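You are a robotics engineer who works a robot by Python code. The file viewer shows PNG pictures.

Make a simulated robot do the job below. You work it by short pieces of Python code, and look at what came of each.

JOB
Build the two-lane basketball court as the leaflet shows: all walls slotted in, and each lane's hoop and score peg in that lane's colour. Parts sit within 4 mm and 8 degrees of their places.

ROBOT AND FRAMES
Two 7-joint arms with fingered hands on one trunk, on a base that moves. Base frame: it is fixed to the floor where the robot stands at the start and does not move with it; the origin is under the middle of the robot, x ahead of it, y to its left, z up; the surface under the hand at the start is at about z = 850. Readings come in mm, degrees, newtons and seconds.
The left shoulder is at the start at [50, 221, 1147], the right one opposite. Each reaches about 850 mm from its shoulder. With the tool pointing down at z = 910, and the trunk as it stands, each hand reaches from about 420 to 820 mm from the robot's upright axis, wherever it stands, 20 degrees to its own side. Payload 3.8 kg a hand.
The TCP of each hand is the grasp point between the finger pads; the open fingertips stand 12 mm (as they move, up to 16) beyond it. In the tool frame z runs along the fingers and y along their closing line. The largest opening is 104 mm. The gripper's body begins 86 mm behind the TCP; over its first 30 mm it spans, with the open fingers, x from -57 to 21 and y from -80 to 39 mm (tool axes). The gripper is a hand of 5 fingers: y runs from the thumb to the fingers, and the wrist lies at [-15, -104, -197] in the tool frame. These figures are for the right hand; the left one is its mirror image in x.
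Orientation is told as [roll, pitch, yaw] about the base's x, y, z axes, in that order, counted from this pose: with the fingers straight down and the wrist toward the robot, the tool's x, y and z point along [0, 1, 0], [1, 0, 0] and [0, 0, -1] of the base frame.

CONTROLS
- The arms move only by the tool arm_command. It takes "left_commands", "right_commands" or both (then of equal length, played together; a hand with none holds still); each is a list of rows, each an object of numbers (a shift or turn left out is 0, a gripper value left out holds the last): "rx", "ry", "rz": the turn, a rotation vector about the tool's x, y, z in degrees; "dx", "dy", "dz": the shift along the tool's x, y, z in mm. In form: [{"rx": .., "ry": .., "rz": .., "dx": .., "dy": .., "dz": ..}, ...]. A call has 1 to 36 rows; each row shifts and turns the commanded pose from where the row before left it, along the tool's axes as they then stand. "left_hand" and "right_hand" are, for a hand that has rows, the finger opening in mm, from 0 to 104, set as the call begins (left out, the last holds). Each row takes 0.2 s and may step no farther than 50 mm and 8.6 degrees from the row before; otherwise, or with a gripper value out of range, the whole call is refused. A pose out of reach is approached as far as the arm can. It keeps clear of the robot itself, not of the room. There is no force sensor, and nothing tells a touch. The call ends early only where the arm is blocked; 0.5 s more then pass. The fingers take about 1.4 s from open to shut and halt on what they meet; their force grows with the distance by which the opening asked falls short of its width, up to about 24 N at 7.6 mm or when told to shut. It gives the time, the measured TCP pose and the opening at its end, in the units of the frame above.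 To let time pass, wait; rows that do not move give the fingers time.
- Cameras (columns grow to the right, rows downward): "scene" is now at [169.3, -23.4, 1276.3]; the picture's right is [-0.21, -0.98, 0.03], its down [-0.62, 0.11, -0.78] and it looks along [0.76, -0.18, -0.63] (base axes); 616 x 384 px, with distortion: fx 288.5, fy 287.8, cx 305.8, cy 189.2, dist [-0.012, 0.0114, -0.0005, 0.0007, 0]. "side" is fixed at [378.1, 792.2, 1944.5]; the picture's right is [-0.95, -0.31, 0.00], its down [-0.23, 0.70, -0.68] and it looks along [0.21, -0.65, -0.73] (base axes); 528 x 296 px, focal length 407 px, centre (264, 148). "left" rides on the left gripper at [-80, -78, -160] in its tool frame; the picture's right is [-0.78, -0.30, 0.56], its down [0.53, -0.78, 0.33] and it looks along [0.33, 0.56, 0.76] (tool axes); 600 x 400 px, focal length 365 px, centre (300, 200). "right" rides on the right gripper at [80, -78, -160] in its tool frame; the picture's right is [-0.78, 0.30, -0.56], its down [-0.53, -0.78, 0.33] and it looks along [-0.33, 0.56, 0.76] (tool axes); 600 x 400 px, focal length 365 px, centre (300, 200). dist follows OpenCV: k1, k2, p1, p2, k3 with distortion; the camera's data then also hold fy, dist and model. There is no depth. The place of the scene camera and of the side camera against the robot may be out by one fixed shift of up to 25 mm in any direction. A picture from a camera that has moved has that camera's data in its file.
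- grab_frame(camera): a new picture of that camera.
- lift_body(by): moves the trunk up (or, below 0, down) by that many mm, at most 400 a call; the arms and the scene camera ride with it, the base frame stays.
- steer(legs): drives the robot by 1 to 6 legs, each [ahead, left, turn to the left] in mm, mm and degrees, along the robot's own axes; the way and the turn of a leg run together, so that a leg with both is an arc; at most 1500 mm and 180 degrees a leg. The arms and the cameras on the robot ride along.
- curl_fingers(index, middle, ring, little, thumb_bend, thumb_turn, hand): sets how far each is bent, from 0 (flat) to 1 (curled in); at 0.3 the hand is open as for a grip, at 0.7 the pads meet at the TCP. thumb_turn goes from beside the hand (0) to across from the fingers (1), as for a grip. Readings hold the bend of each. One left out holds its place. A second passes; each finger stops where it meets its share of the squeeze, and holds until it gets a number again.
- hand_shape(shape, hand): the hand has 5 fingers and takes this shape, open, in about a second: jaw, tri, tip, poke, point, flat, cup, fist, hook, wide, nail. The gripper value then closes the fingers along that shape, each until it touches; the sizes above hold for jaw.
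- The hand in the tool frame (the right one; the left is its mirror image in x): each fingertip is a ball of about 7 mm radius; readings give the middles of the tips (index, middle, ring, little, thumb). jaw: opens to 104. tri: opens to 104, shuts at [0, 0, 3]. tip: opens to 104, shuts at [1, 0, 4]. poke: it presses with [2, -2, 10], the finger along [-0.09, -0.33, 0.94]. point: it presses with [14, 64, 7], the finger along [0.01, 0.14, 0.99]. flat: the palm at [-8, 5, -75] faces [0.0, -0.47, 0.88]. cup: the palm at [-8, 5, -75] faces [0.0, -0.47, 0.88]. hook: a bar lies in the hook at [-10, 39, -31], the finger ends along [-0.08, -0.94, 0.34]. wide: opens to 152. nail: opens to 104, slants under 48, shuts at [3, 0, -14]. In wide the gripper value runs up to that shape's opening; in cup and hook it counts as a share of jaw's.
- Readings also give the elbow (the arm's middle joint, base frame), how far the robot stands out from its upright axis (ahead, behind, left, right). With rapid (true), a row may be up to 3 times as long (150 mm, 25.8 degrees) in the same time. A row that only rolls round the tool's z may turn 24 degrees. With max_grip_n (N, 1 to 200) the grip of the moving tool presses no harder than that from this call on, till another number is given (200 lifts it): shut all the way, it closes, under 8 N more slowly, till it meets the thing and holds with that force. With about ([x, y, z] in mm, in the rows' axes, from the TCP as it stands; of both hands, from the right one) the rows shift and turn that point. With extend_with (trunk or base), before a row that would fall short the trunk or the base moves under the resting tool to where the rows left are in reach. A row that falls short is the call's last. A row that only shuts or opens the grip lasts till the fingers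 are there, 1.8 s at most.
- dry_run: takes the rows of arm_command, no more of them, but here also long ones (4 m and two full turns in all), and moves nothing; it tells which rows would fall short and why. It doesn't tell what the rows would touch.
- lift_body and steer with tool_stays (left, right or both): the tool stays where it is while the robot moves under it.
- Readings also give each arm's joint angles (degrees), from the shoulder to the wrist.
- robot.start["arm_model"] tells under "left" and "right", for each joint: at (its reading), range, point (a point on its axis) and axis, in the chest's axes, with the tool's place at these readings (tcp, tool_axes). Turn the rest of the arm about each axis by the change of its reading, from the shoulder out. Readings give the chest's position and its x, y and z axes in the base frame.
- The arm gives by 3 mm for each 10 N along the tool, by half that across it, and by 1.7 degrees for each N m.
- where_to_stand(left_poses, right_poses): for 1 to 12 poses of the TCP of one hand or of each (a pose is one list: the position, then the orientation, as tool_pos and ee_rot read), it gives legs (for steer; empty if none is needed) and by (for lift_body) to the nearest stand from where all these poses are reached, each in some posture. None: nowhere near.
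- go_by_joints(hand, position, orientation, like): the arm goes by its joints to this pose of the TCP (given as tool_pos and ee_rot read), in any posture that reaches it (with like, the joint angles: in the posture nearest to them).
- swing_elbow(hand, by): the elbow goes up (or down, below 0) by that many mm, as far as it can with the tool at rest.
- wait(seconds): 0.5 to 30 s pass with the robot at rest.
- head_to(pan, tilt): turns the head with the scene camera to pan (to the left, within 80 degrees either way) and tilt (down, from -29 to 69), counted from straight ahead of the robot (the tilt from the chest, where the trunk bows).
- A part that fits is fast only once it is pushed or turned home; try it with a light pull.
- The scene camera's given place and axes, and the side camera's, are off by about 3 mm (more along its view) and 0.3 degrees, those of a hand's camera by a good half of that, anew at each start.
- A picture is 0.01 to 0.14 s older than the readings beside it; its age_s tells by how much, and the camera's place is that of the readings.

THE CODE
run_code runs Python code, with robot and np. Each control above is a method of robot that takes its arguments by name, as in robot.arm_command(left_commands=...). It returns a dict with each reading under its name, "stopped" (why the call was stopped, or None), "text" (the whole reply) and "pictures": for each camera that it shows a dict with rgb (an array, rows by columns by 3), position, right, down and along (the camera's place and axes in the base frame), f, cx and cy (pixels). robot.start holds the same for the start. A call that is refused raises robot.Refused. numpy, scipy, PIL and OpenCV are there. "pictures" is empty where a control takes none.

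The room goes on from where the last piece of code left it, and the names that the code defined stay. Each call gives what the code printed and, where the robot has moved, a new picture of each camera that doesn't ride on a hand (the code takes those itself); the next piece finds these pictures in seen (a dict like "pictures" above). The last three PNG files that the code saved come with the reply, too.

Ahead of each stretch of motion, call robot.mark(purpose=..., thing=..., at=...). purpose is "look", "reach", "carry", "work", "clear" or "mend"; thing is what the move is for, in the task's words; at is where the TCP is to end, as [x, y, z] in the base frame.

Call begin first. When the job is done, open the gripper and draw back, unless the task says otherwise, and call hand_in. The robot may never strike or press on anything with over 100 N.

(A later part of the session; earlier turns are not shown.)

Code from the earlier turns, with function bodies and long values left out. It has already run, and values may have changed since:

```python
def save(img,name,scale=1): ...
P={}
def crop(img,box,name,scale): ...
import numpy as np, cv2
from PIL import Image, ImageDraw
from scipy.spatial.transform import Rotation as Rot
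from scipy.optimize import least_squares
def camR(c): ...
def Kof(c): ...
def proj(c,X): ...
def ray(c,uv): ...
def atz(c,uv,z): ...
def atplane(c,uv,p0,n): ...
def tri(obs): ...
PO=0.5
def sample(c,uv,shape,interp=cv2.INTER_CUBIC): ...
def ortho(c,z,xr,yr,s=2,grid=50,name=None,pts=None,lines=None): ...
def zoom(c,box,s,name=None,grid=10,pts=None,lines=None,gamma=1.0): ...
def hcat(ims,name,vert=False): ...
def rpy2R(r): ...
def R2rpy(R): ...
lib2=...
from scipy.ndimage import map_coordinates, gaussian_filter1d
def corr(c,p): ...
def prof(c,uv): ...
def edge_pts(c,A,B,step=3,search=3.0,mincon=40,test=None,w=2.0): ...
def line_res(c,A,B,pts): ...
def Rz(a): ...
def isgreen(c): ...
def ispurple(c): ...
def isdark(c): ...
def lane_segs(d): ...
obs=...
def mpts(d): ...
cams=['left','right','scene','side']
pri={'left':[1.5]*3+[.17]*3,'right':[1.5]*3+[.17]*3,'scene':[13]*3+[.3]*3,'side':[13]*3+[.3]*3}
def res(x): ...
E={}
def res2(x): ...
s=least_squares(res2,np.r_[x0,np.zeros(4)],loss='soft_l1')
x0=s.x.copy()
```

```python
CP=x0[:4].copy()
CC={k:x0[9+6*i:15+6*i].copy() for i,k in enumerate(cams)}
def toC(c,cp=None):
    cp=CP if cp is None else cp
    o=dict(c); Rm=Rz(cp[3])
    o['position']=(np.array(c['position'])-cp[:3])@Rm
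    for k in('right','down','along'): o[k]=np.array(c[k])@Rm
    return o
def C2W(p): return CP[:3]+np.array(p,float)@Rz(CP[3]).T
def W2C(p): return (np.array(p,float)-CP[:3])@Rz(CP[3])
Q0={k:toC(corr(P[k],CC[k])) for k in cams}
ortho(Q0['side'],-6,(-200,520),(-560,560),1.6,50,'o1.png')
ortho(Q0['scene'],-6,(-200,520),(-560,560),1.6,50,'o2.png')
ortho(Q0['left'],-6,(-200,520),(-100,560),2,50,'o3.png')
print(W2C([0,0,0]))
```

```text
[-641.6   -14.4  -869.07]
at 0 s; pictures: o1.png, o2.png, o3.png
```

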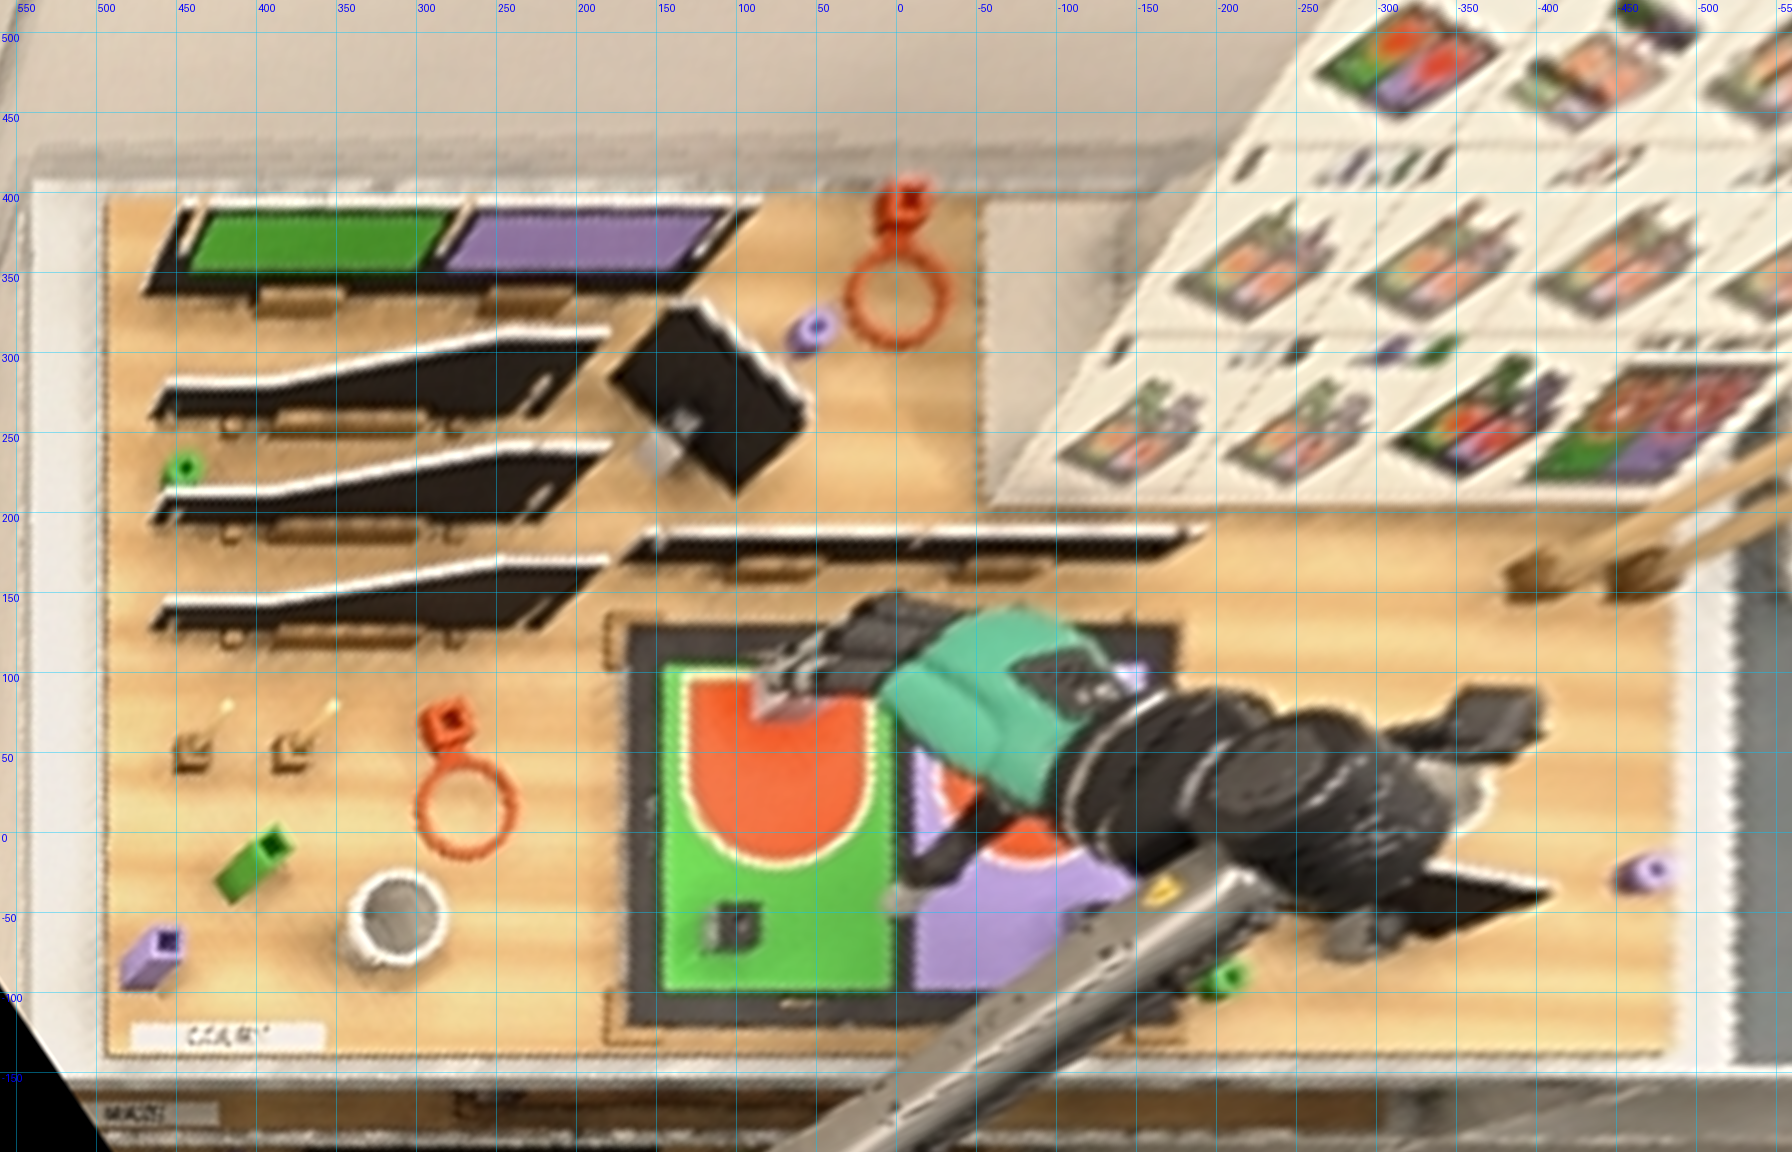

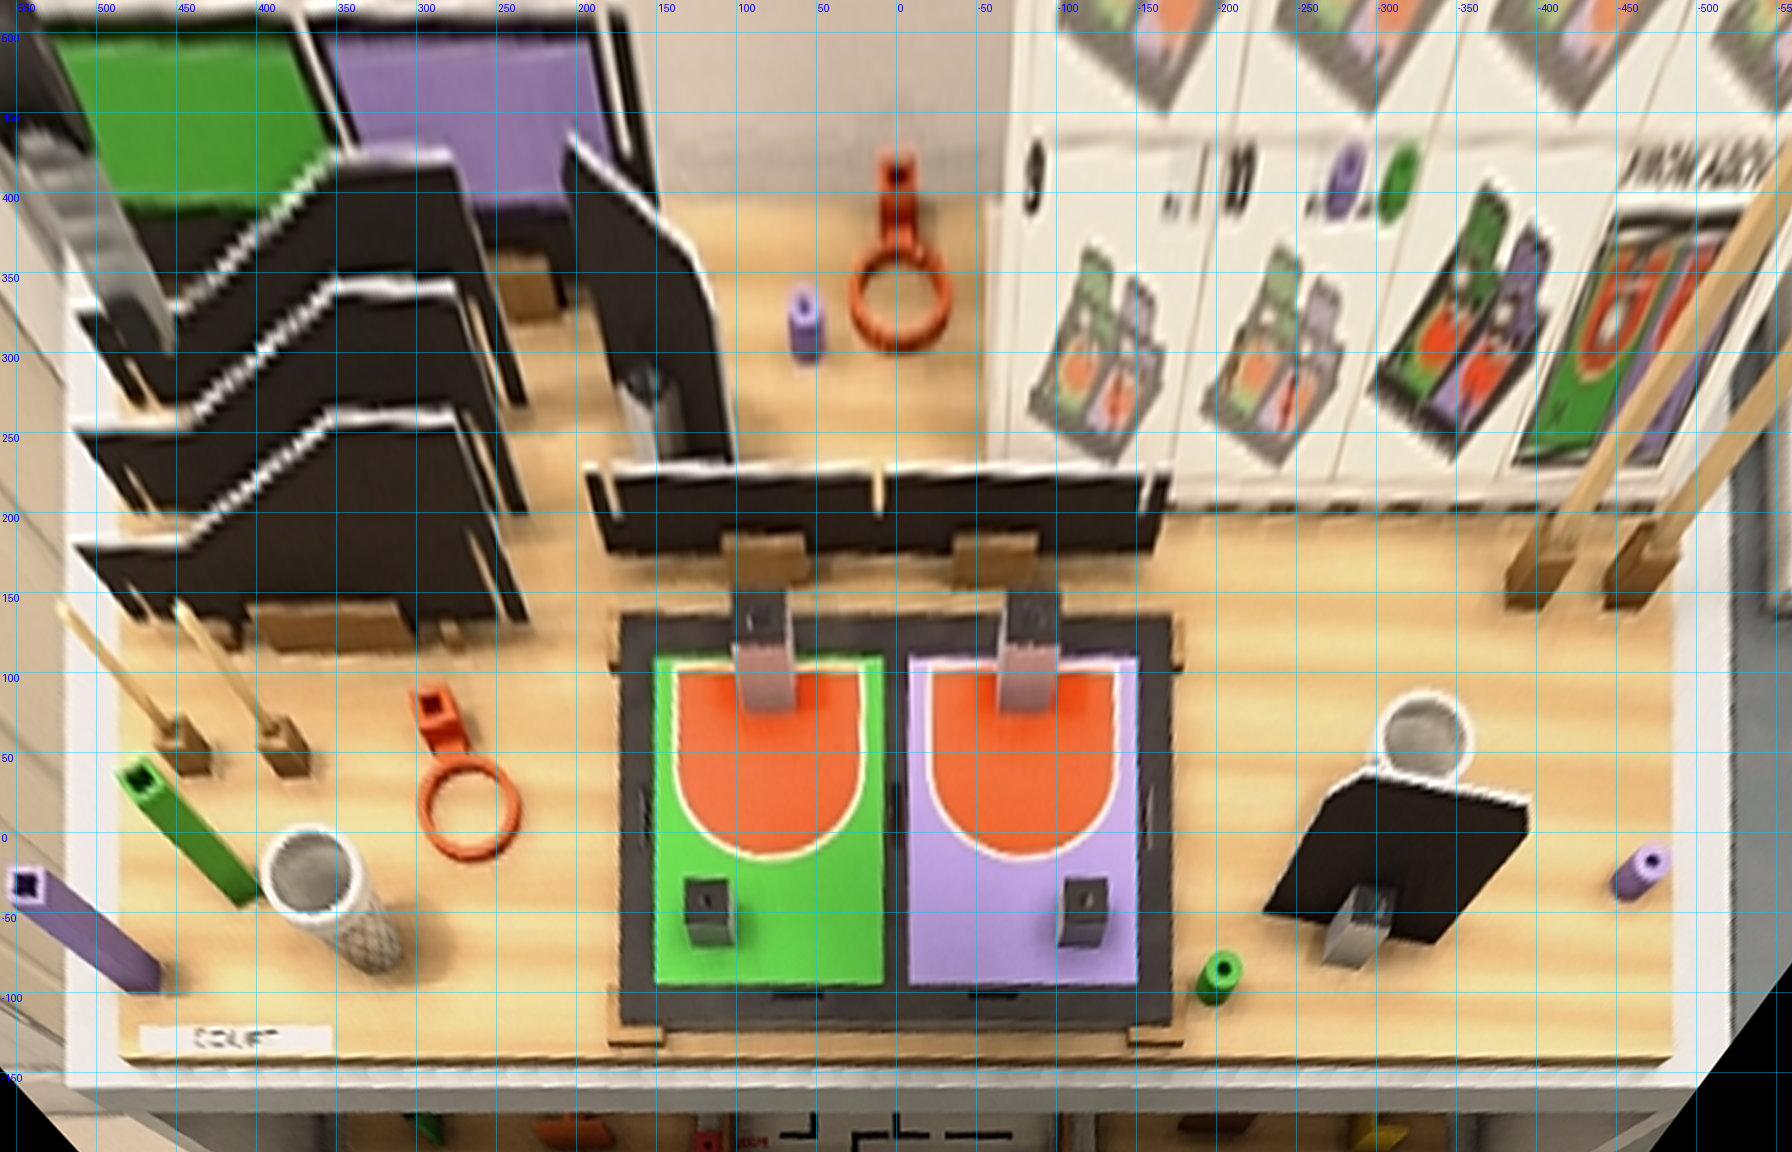

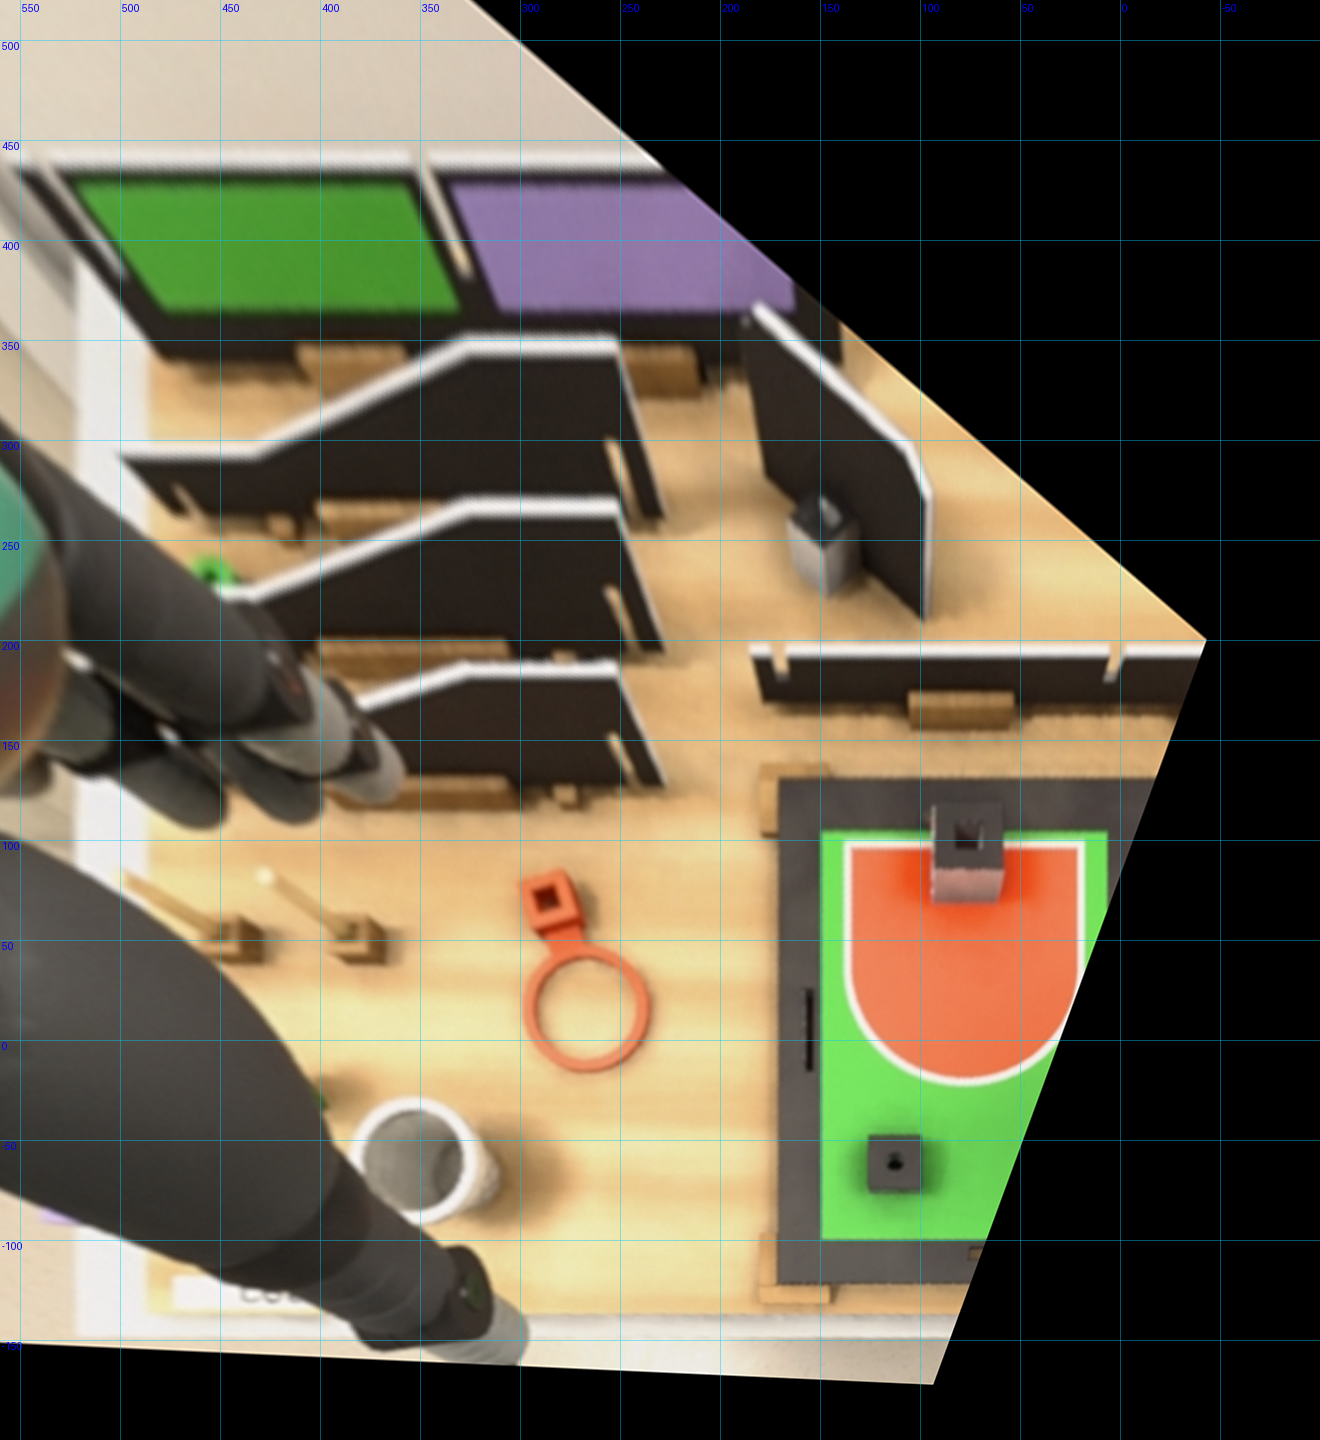

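```python
lib3=r'''
def rect(c,o,u,v,ur,vr,s=4,grid=10,name=None,gamma=1.0,lines=None,lab=None):
    """picture projected on the plane o+a*u+b*v; a grows to the right, b upward"""
    o,u,v=[np.array(q,float) for q in(o,u,v)]
    a=ur[0]+(np.arange(int(abs(ur[1]-ur[0])*s))+.5)/s*np.sign(ur[1]-ur[0]); b=vr[1]-(np.arange(int((vr[1]-vr[0])*s))+.5)/s
    A,B=np.meshgrid(a,b); W=o+A.reshape(-1,1)*u+B.reshape(-1,1)*v
    uv=proj(c,W); uv[((W-c['position'])@c['along'])<1]=-100
    arr=sample(c,uv,A.shape)
    if gamma!=1: arr=(255*(arr/255.)**gamma).astype(np.uint8)
    im=Image.fromarray(arr); d=ImageDraw.Draw(im,'RGBA')
    if grid:
        for x in np.arange(np.ceil(min(ur)/grid)*grid,max(ur),grid):
            r=abs(x-ur[0])*s; d.line([(r,0),(r,im.height)],fill=(0,200,255,70)); d.text((r+2,2),'%g'%x,fill=(0,80,255,255))
        for y in np.arange(np.ceil(vr[0]/grid)*grid,vr[1],grid):
            r=(vr[1]-y)*s; d.line([(0,r),(im.width,r)],fill=(0,200,255,70)); d.text((2,r),'%g'%y,fill=(0,80,255,255))
    if lines is not None:
        for L in lines: d.line([(abs(p[0]-ur[0])*s,(vr[1]-p[1])*s) for p in L],fill=(255,0,255,190))
    if lab: d.text((30,im.height-14),lab,fill=(255,0,0,255))
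    if name: im.save(name)
    return im
'''
open('lib3.py','w').write(lib3); exec(lib3)
# wall corner triangulation
def T(**o):
    X,r=tri([(Q0[k],np.array(v)) for k,v in o.items()]); return X,[tuple(q) for q in r]
L=lambda u,v:(200+u/6,v/6); S=lambda u,v:(110+u/8,90+v/8)
print('front wall BL',T(left=L(1242,660),scene=S(1105,518)))
print('front wall TL',T(left=L(1195,592),scene=S(1095,443)))
print('front wall BR',T(right=(227.6,141.8),scene=(378.8,162.1)))
print('front wall TR',T(right=(235,133.6),scene=(380.3,152.8)))
print('side1 BR',T(left=L(1068,905),scene=S(922,583)))
print('side1 TR',T(left=L(930,750),scene=S(890,384)))
print('side2 BR',T(left=L(1018,665),scene=S(976,473)))
print('side2 TR',T(left=L(885,495),scene=S(953,284)))
print('side3 BR',T(left=L(972,455),scene=S(1026,376)))
print('side3 TR',T(left=L(840,277),scene=S(1003,194)))
print('side3 TL',T(left=L(172,790),scene=S(333,266)))
print('back green TR',T(left=L(513,250),scene=S(815,107)))
print('back purple TL',T(left=L(570,215),scene=S(860,110)))
ims=[rect(Q0[k],(162,0,0),(0,1,0),(0,0,1),(200,-190),(-20,50),4.5,10,gamma=.7,lab=k) for k in('left','right','scene')]
hcat(ims,'z1.png',True)
ims=[rect(Q0[k],(122,0,0),(0,1,0),(0,0,1),(490,200),(-20,80),5,10,gamma=.7,lab=k) for k in('left','scene')]
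hcat(ims,'z2.png',True)
ims=[rect(Q0[k],(328,0,0),(0,1,0),(0,0,1),(490,110),(-20,80),4.5,10,gamma=.7,lab=k) for k in('left','scene','side')]
hcat(ims,'z3.png',True)
```

```text
front wall BL (array([163.31, 177.03,   1.61]), [(np.float64(-0.0), np.float64(0.0)), (np.float64(0.0), np.float64(-0.0))])
front wall TL (array([163.27, 177.54,  29.3 ]), [(np.float64(0.05), np.float64(-0.04)), (np.float64(-0.03), np.float64(0.0))])
front wall BR (array([ 163.73, -157.76,    1.6 ]), [(np.float64(0.01), np.float64(0.11)), (np.float64(-0.05), np.float64(-0.04))])
front wall TR (array([ 165.  , -157.27,   27.9 ]), [(np.float64(-0.02), np.float64(-0.31)), (np.float64(0.14), np.float64(0.12))])
side1 BR (array([122.17, 225.61,   0.37]), [(np.float64(0.18), np.float64(-0.12)), (np.float64(-0.12), np.float64(0.01))])
side1 TR (array([122.18, 224.95,  69.76]), [(np.float64(0.41), np.float64(-0.28)), (np.float64(-0.25), np.float64(0.0))])
side2 BR (array([189.49, 226.15,  -0.28]), [(np.float64(-0.12), np.float64(0.09)), (np.float64(0.08), np.float64(-0.01))])
side2 TR (array([189.54, 225.05,  68.35]), [(np.float64(0.38), np.float64(-0.3)), (np.float64(-0.24), np.float64(0.01))])
side3 BR (array([255.14, 225.98,   0.4 ]), [(np.float64(0.11), np.float64(-0.1)), (np.float64(-0.07), np.float64(0.01))])
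side3 TR (array([252.95, 225.4 ,  70.03]), [(np.float64(0.44), np.float64(-0.4)), (np.float64(-0.28), np.float64(0.03))])
side3 TL (array([252.82, 465.95,  30.13]), [(np.float64(-0.51), np.float64(0.17)), (np.float64(0.36), np.float64(0.12))])
back green TR (array([330.02, 313.84,  64.61]), [(np.float64(-0.27), np.float64(0.2)), (np.float64(0.18), np.float64(0.01))])
back purple TL (array([329.64, 296.57,  64.53]), [(np.float64(-0.54), np.float64(0.44)), (np.float64(0.37), np.float64(0.0))])
at 0 s; pictures: z1.png, z2.png, z3.png
```

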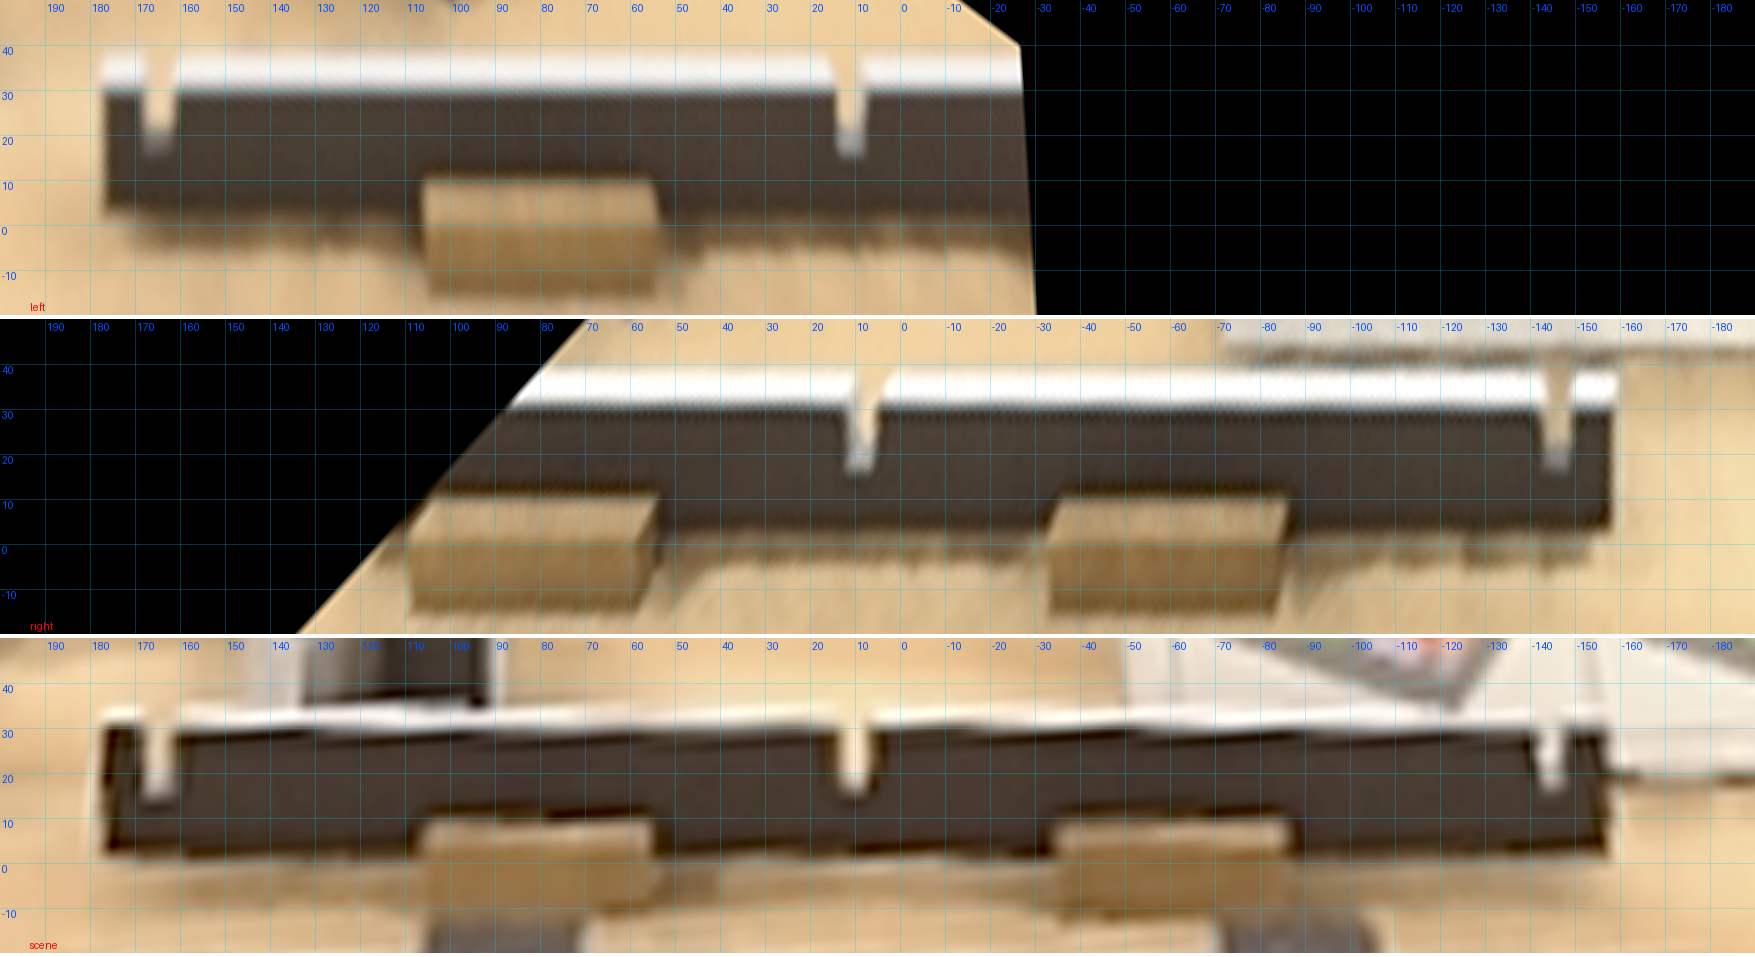

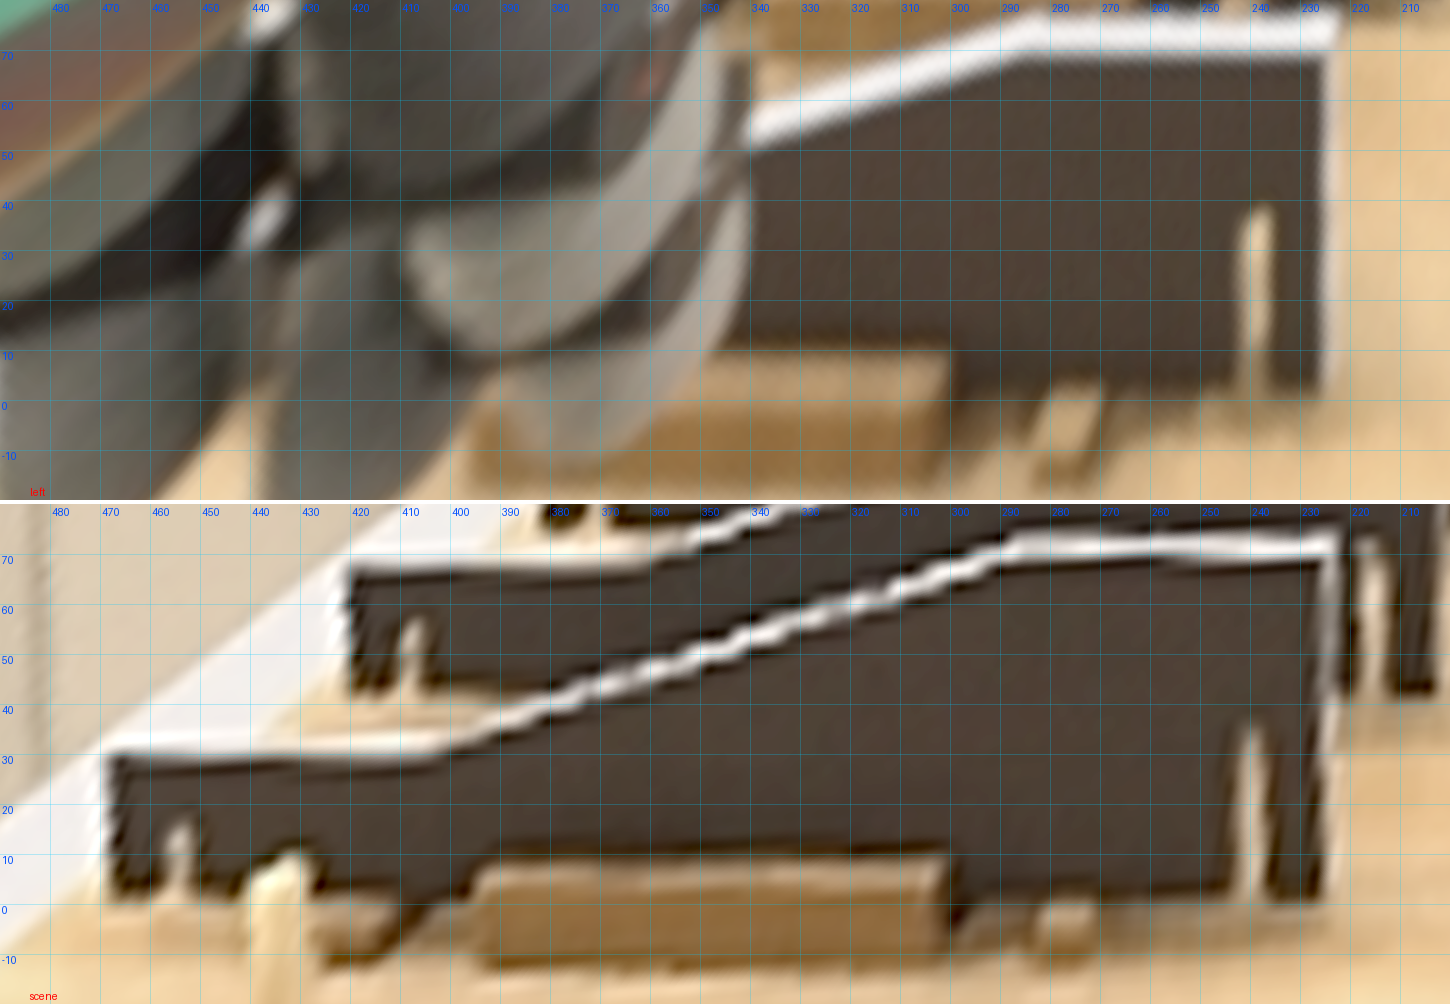

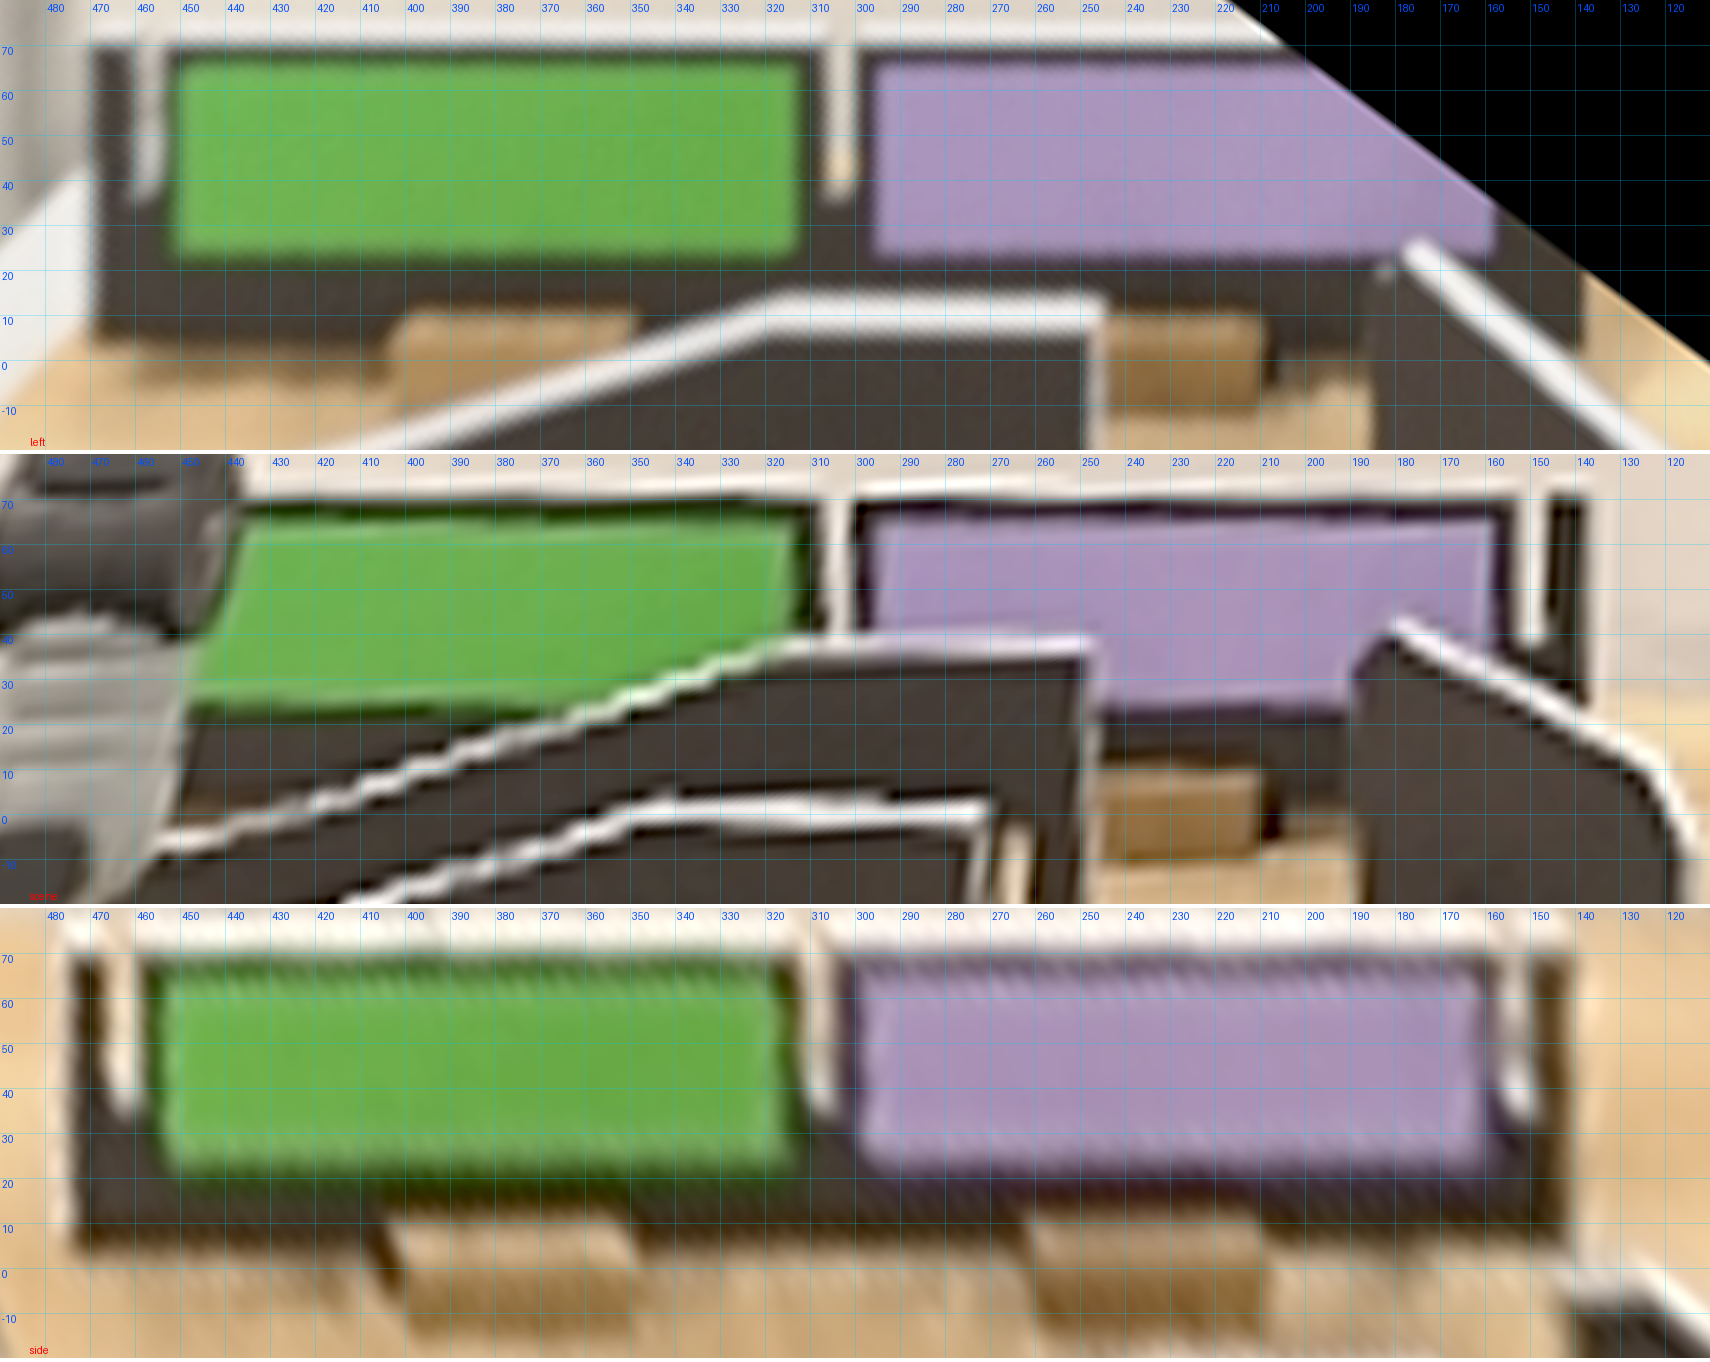

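```python
zoom(P['scene'],(35,145,215,230),10,'z1.png',gamma=0.9)
zoom(P['scene'],(405,105,570,255),9,'z2.png',gamma=0.8)
a=ortho(Q0['right'],0,(-135,135),(-180,110),3.5,20); b=ortho(Q0['left'],0,(-135,135),(0,180),3.5,20)
o=hcat([b,a],None); o=Image.fromarray((255*(np.array(o)/255.)**.65).astype(np.uint8)); o.save('z3.png')
```

```text
at 0 s; pictures: z1.png, z2.png, z3.png
```

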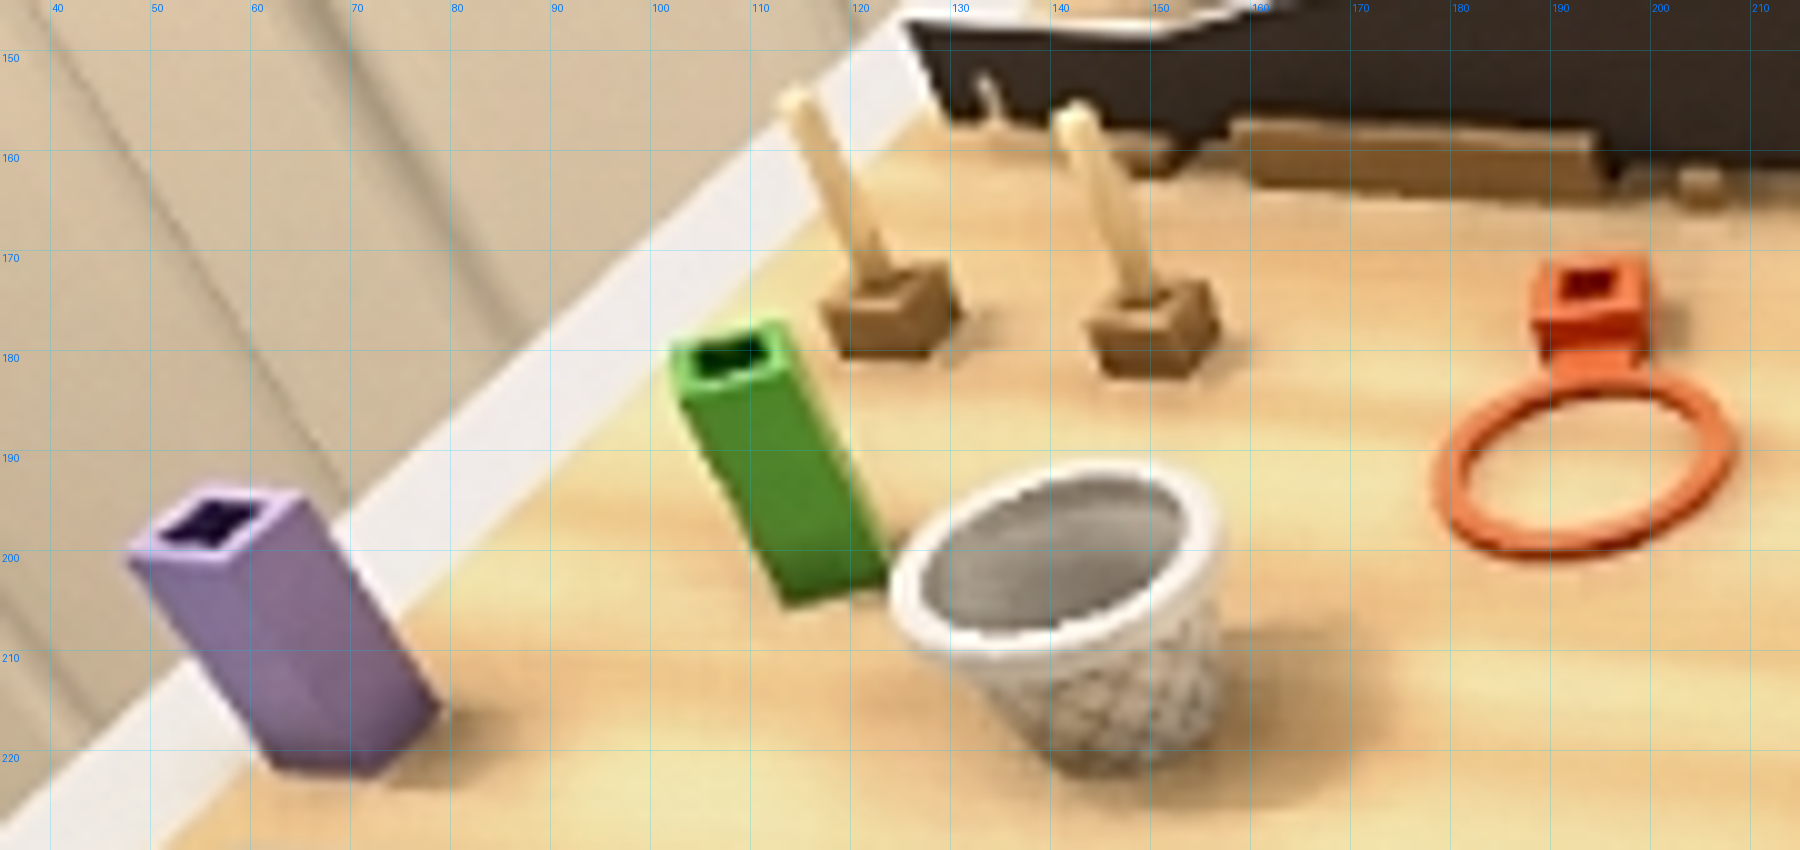

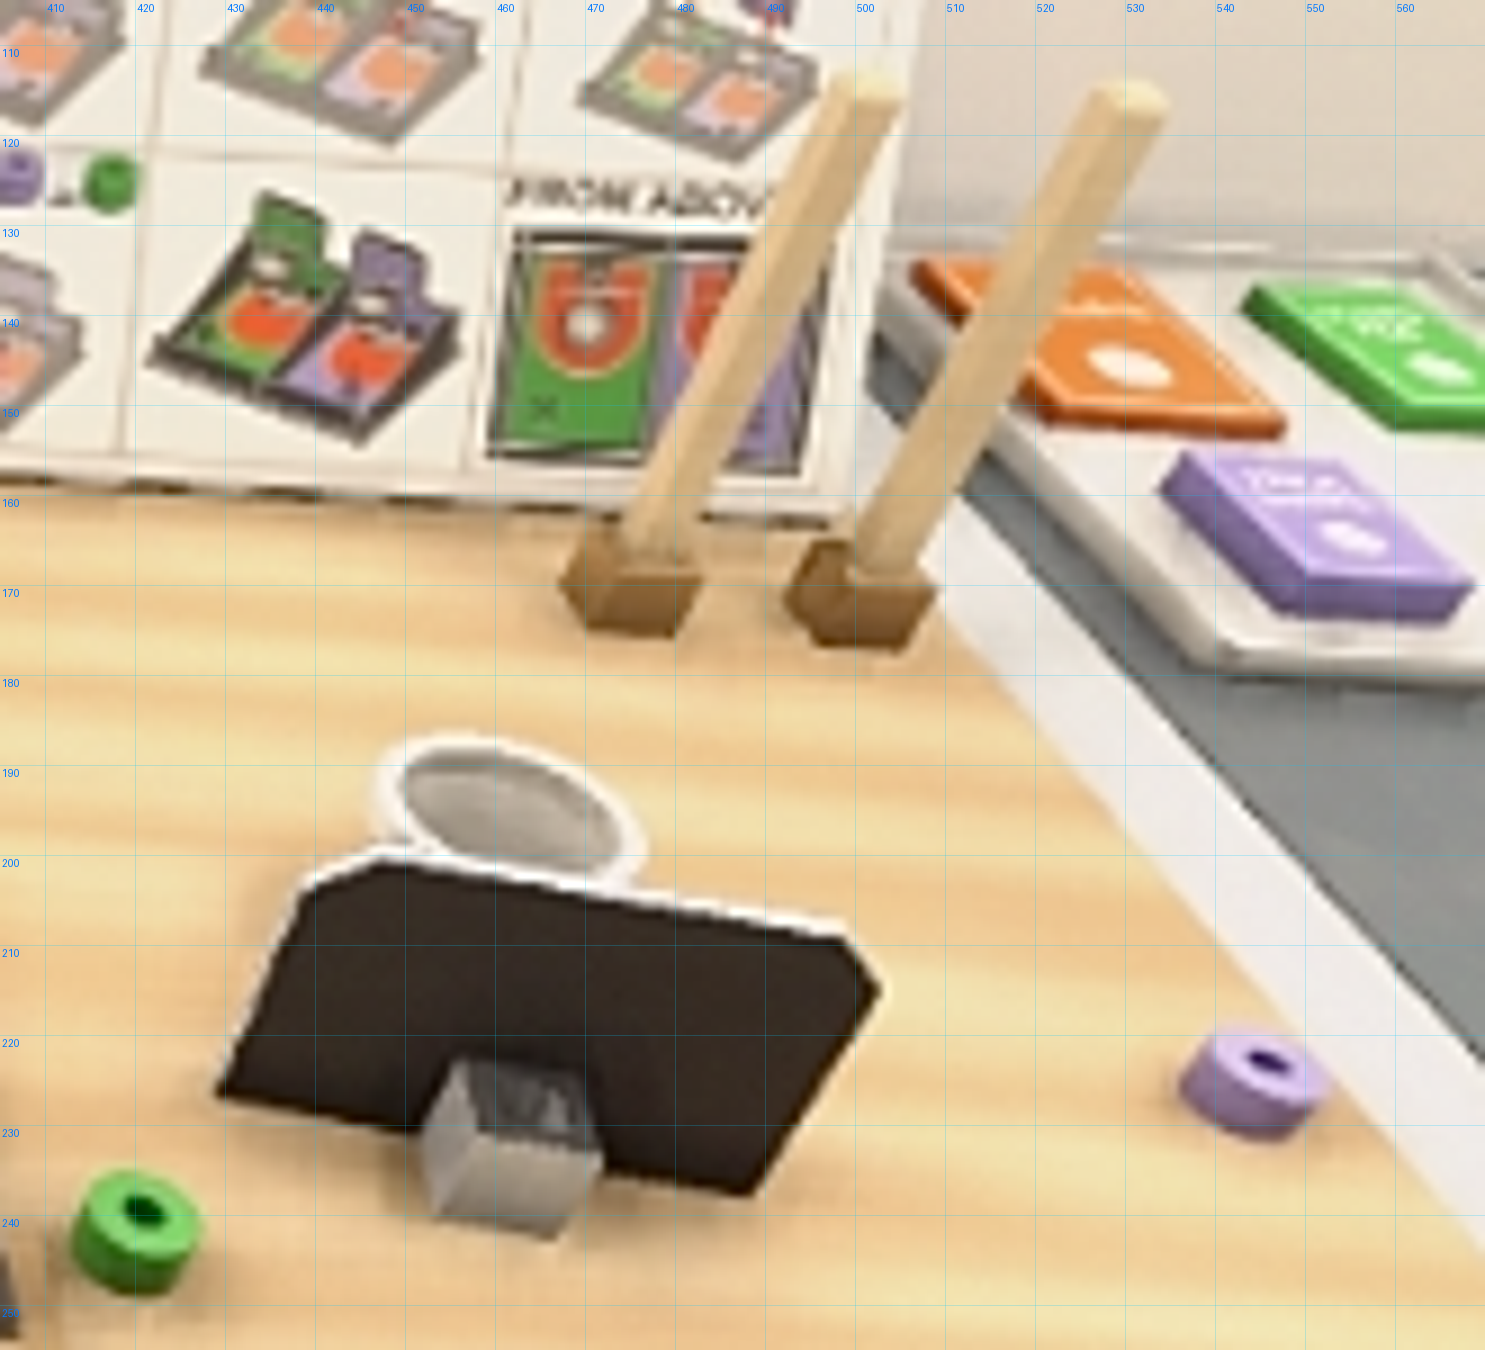

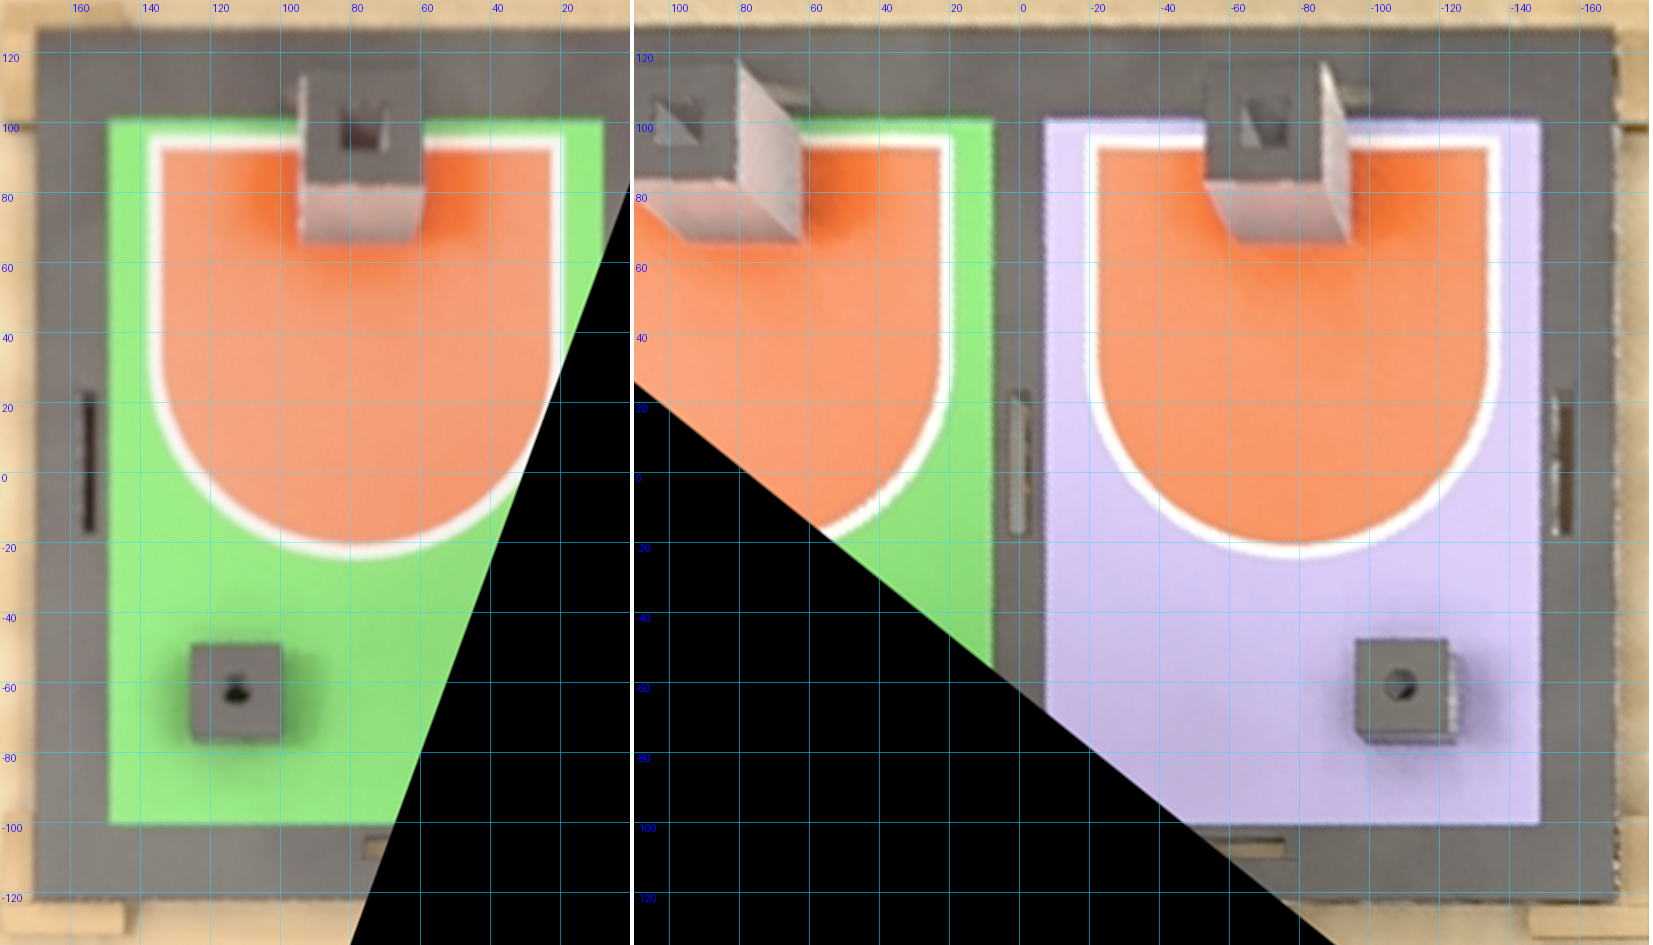

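```python
zoom(P['side'],(160,180,270,285),11,'z1.png')
zoom(P['side'],(180,30,360,160),9,'z2.png')
zoom(P['right'],(150,215,400,360),7,'z3.png',gamma=.75)
```

```text
at 0 s; pictures: z1.png, z2.png, z3.png
```

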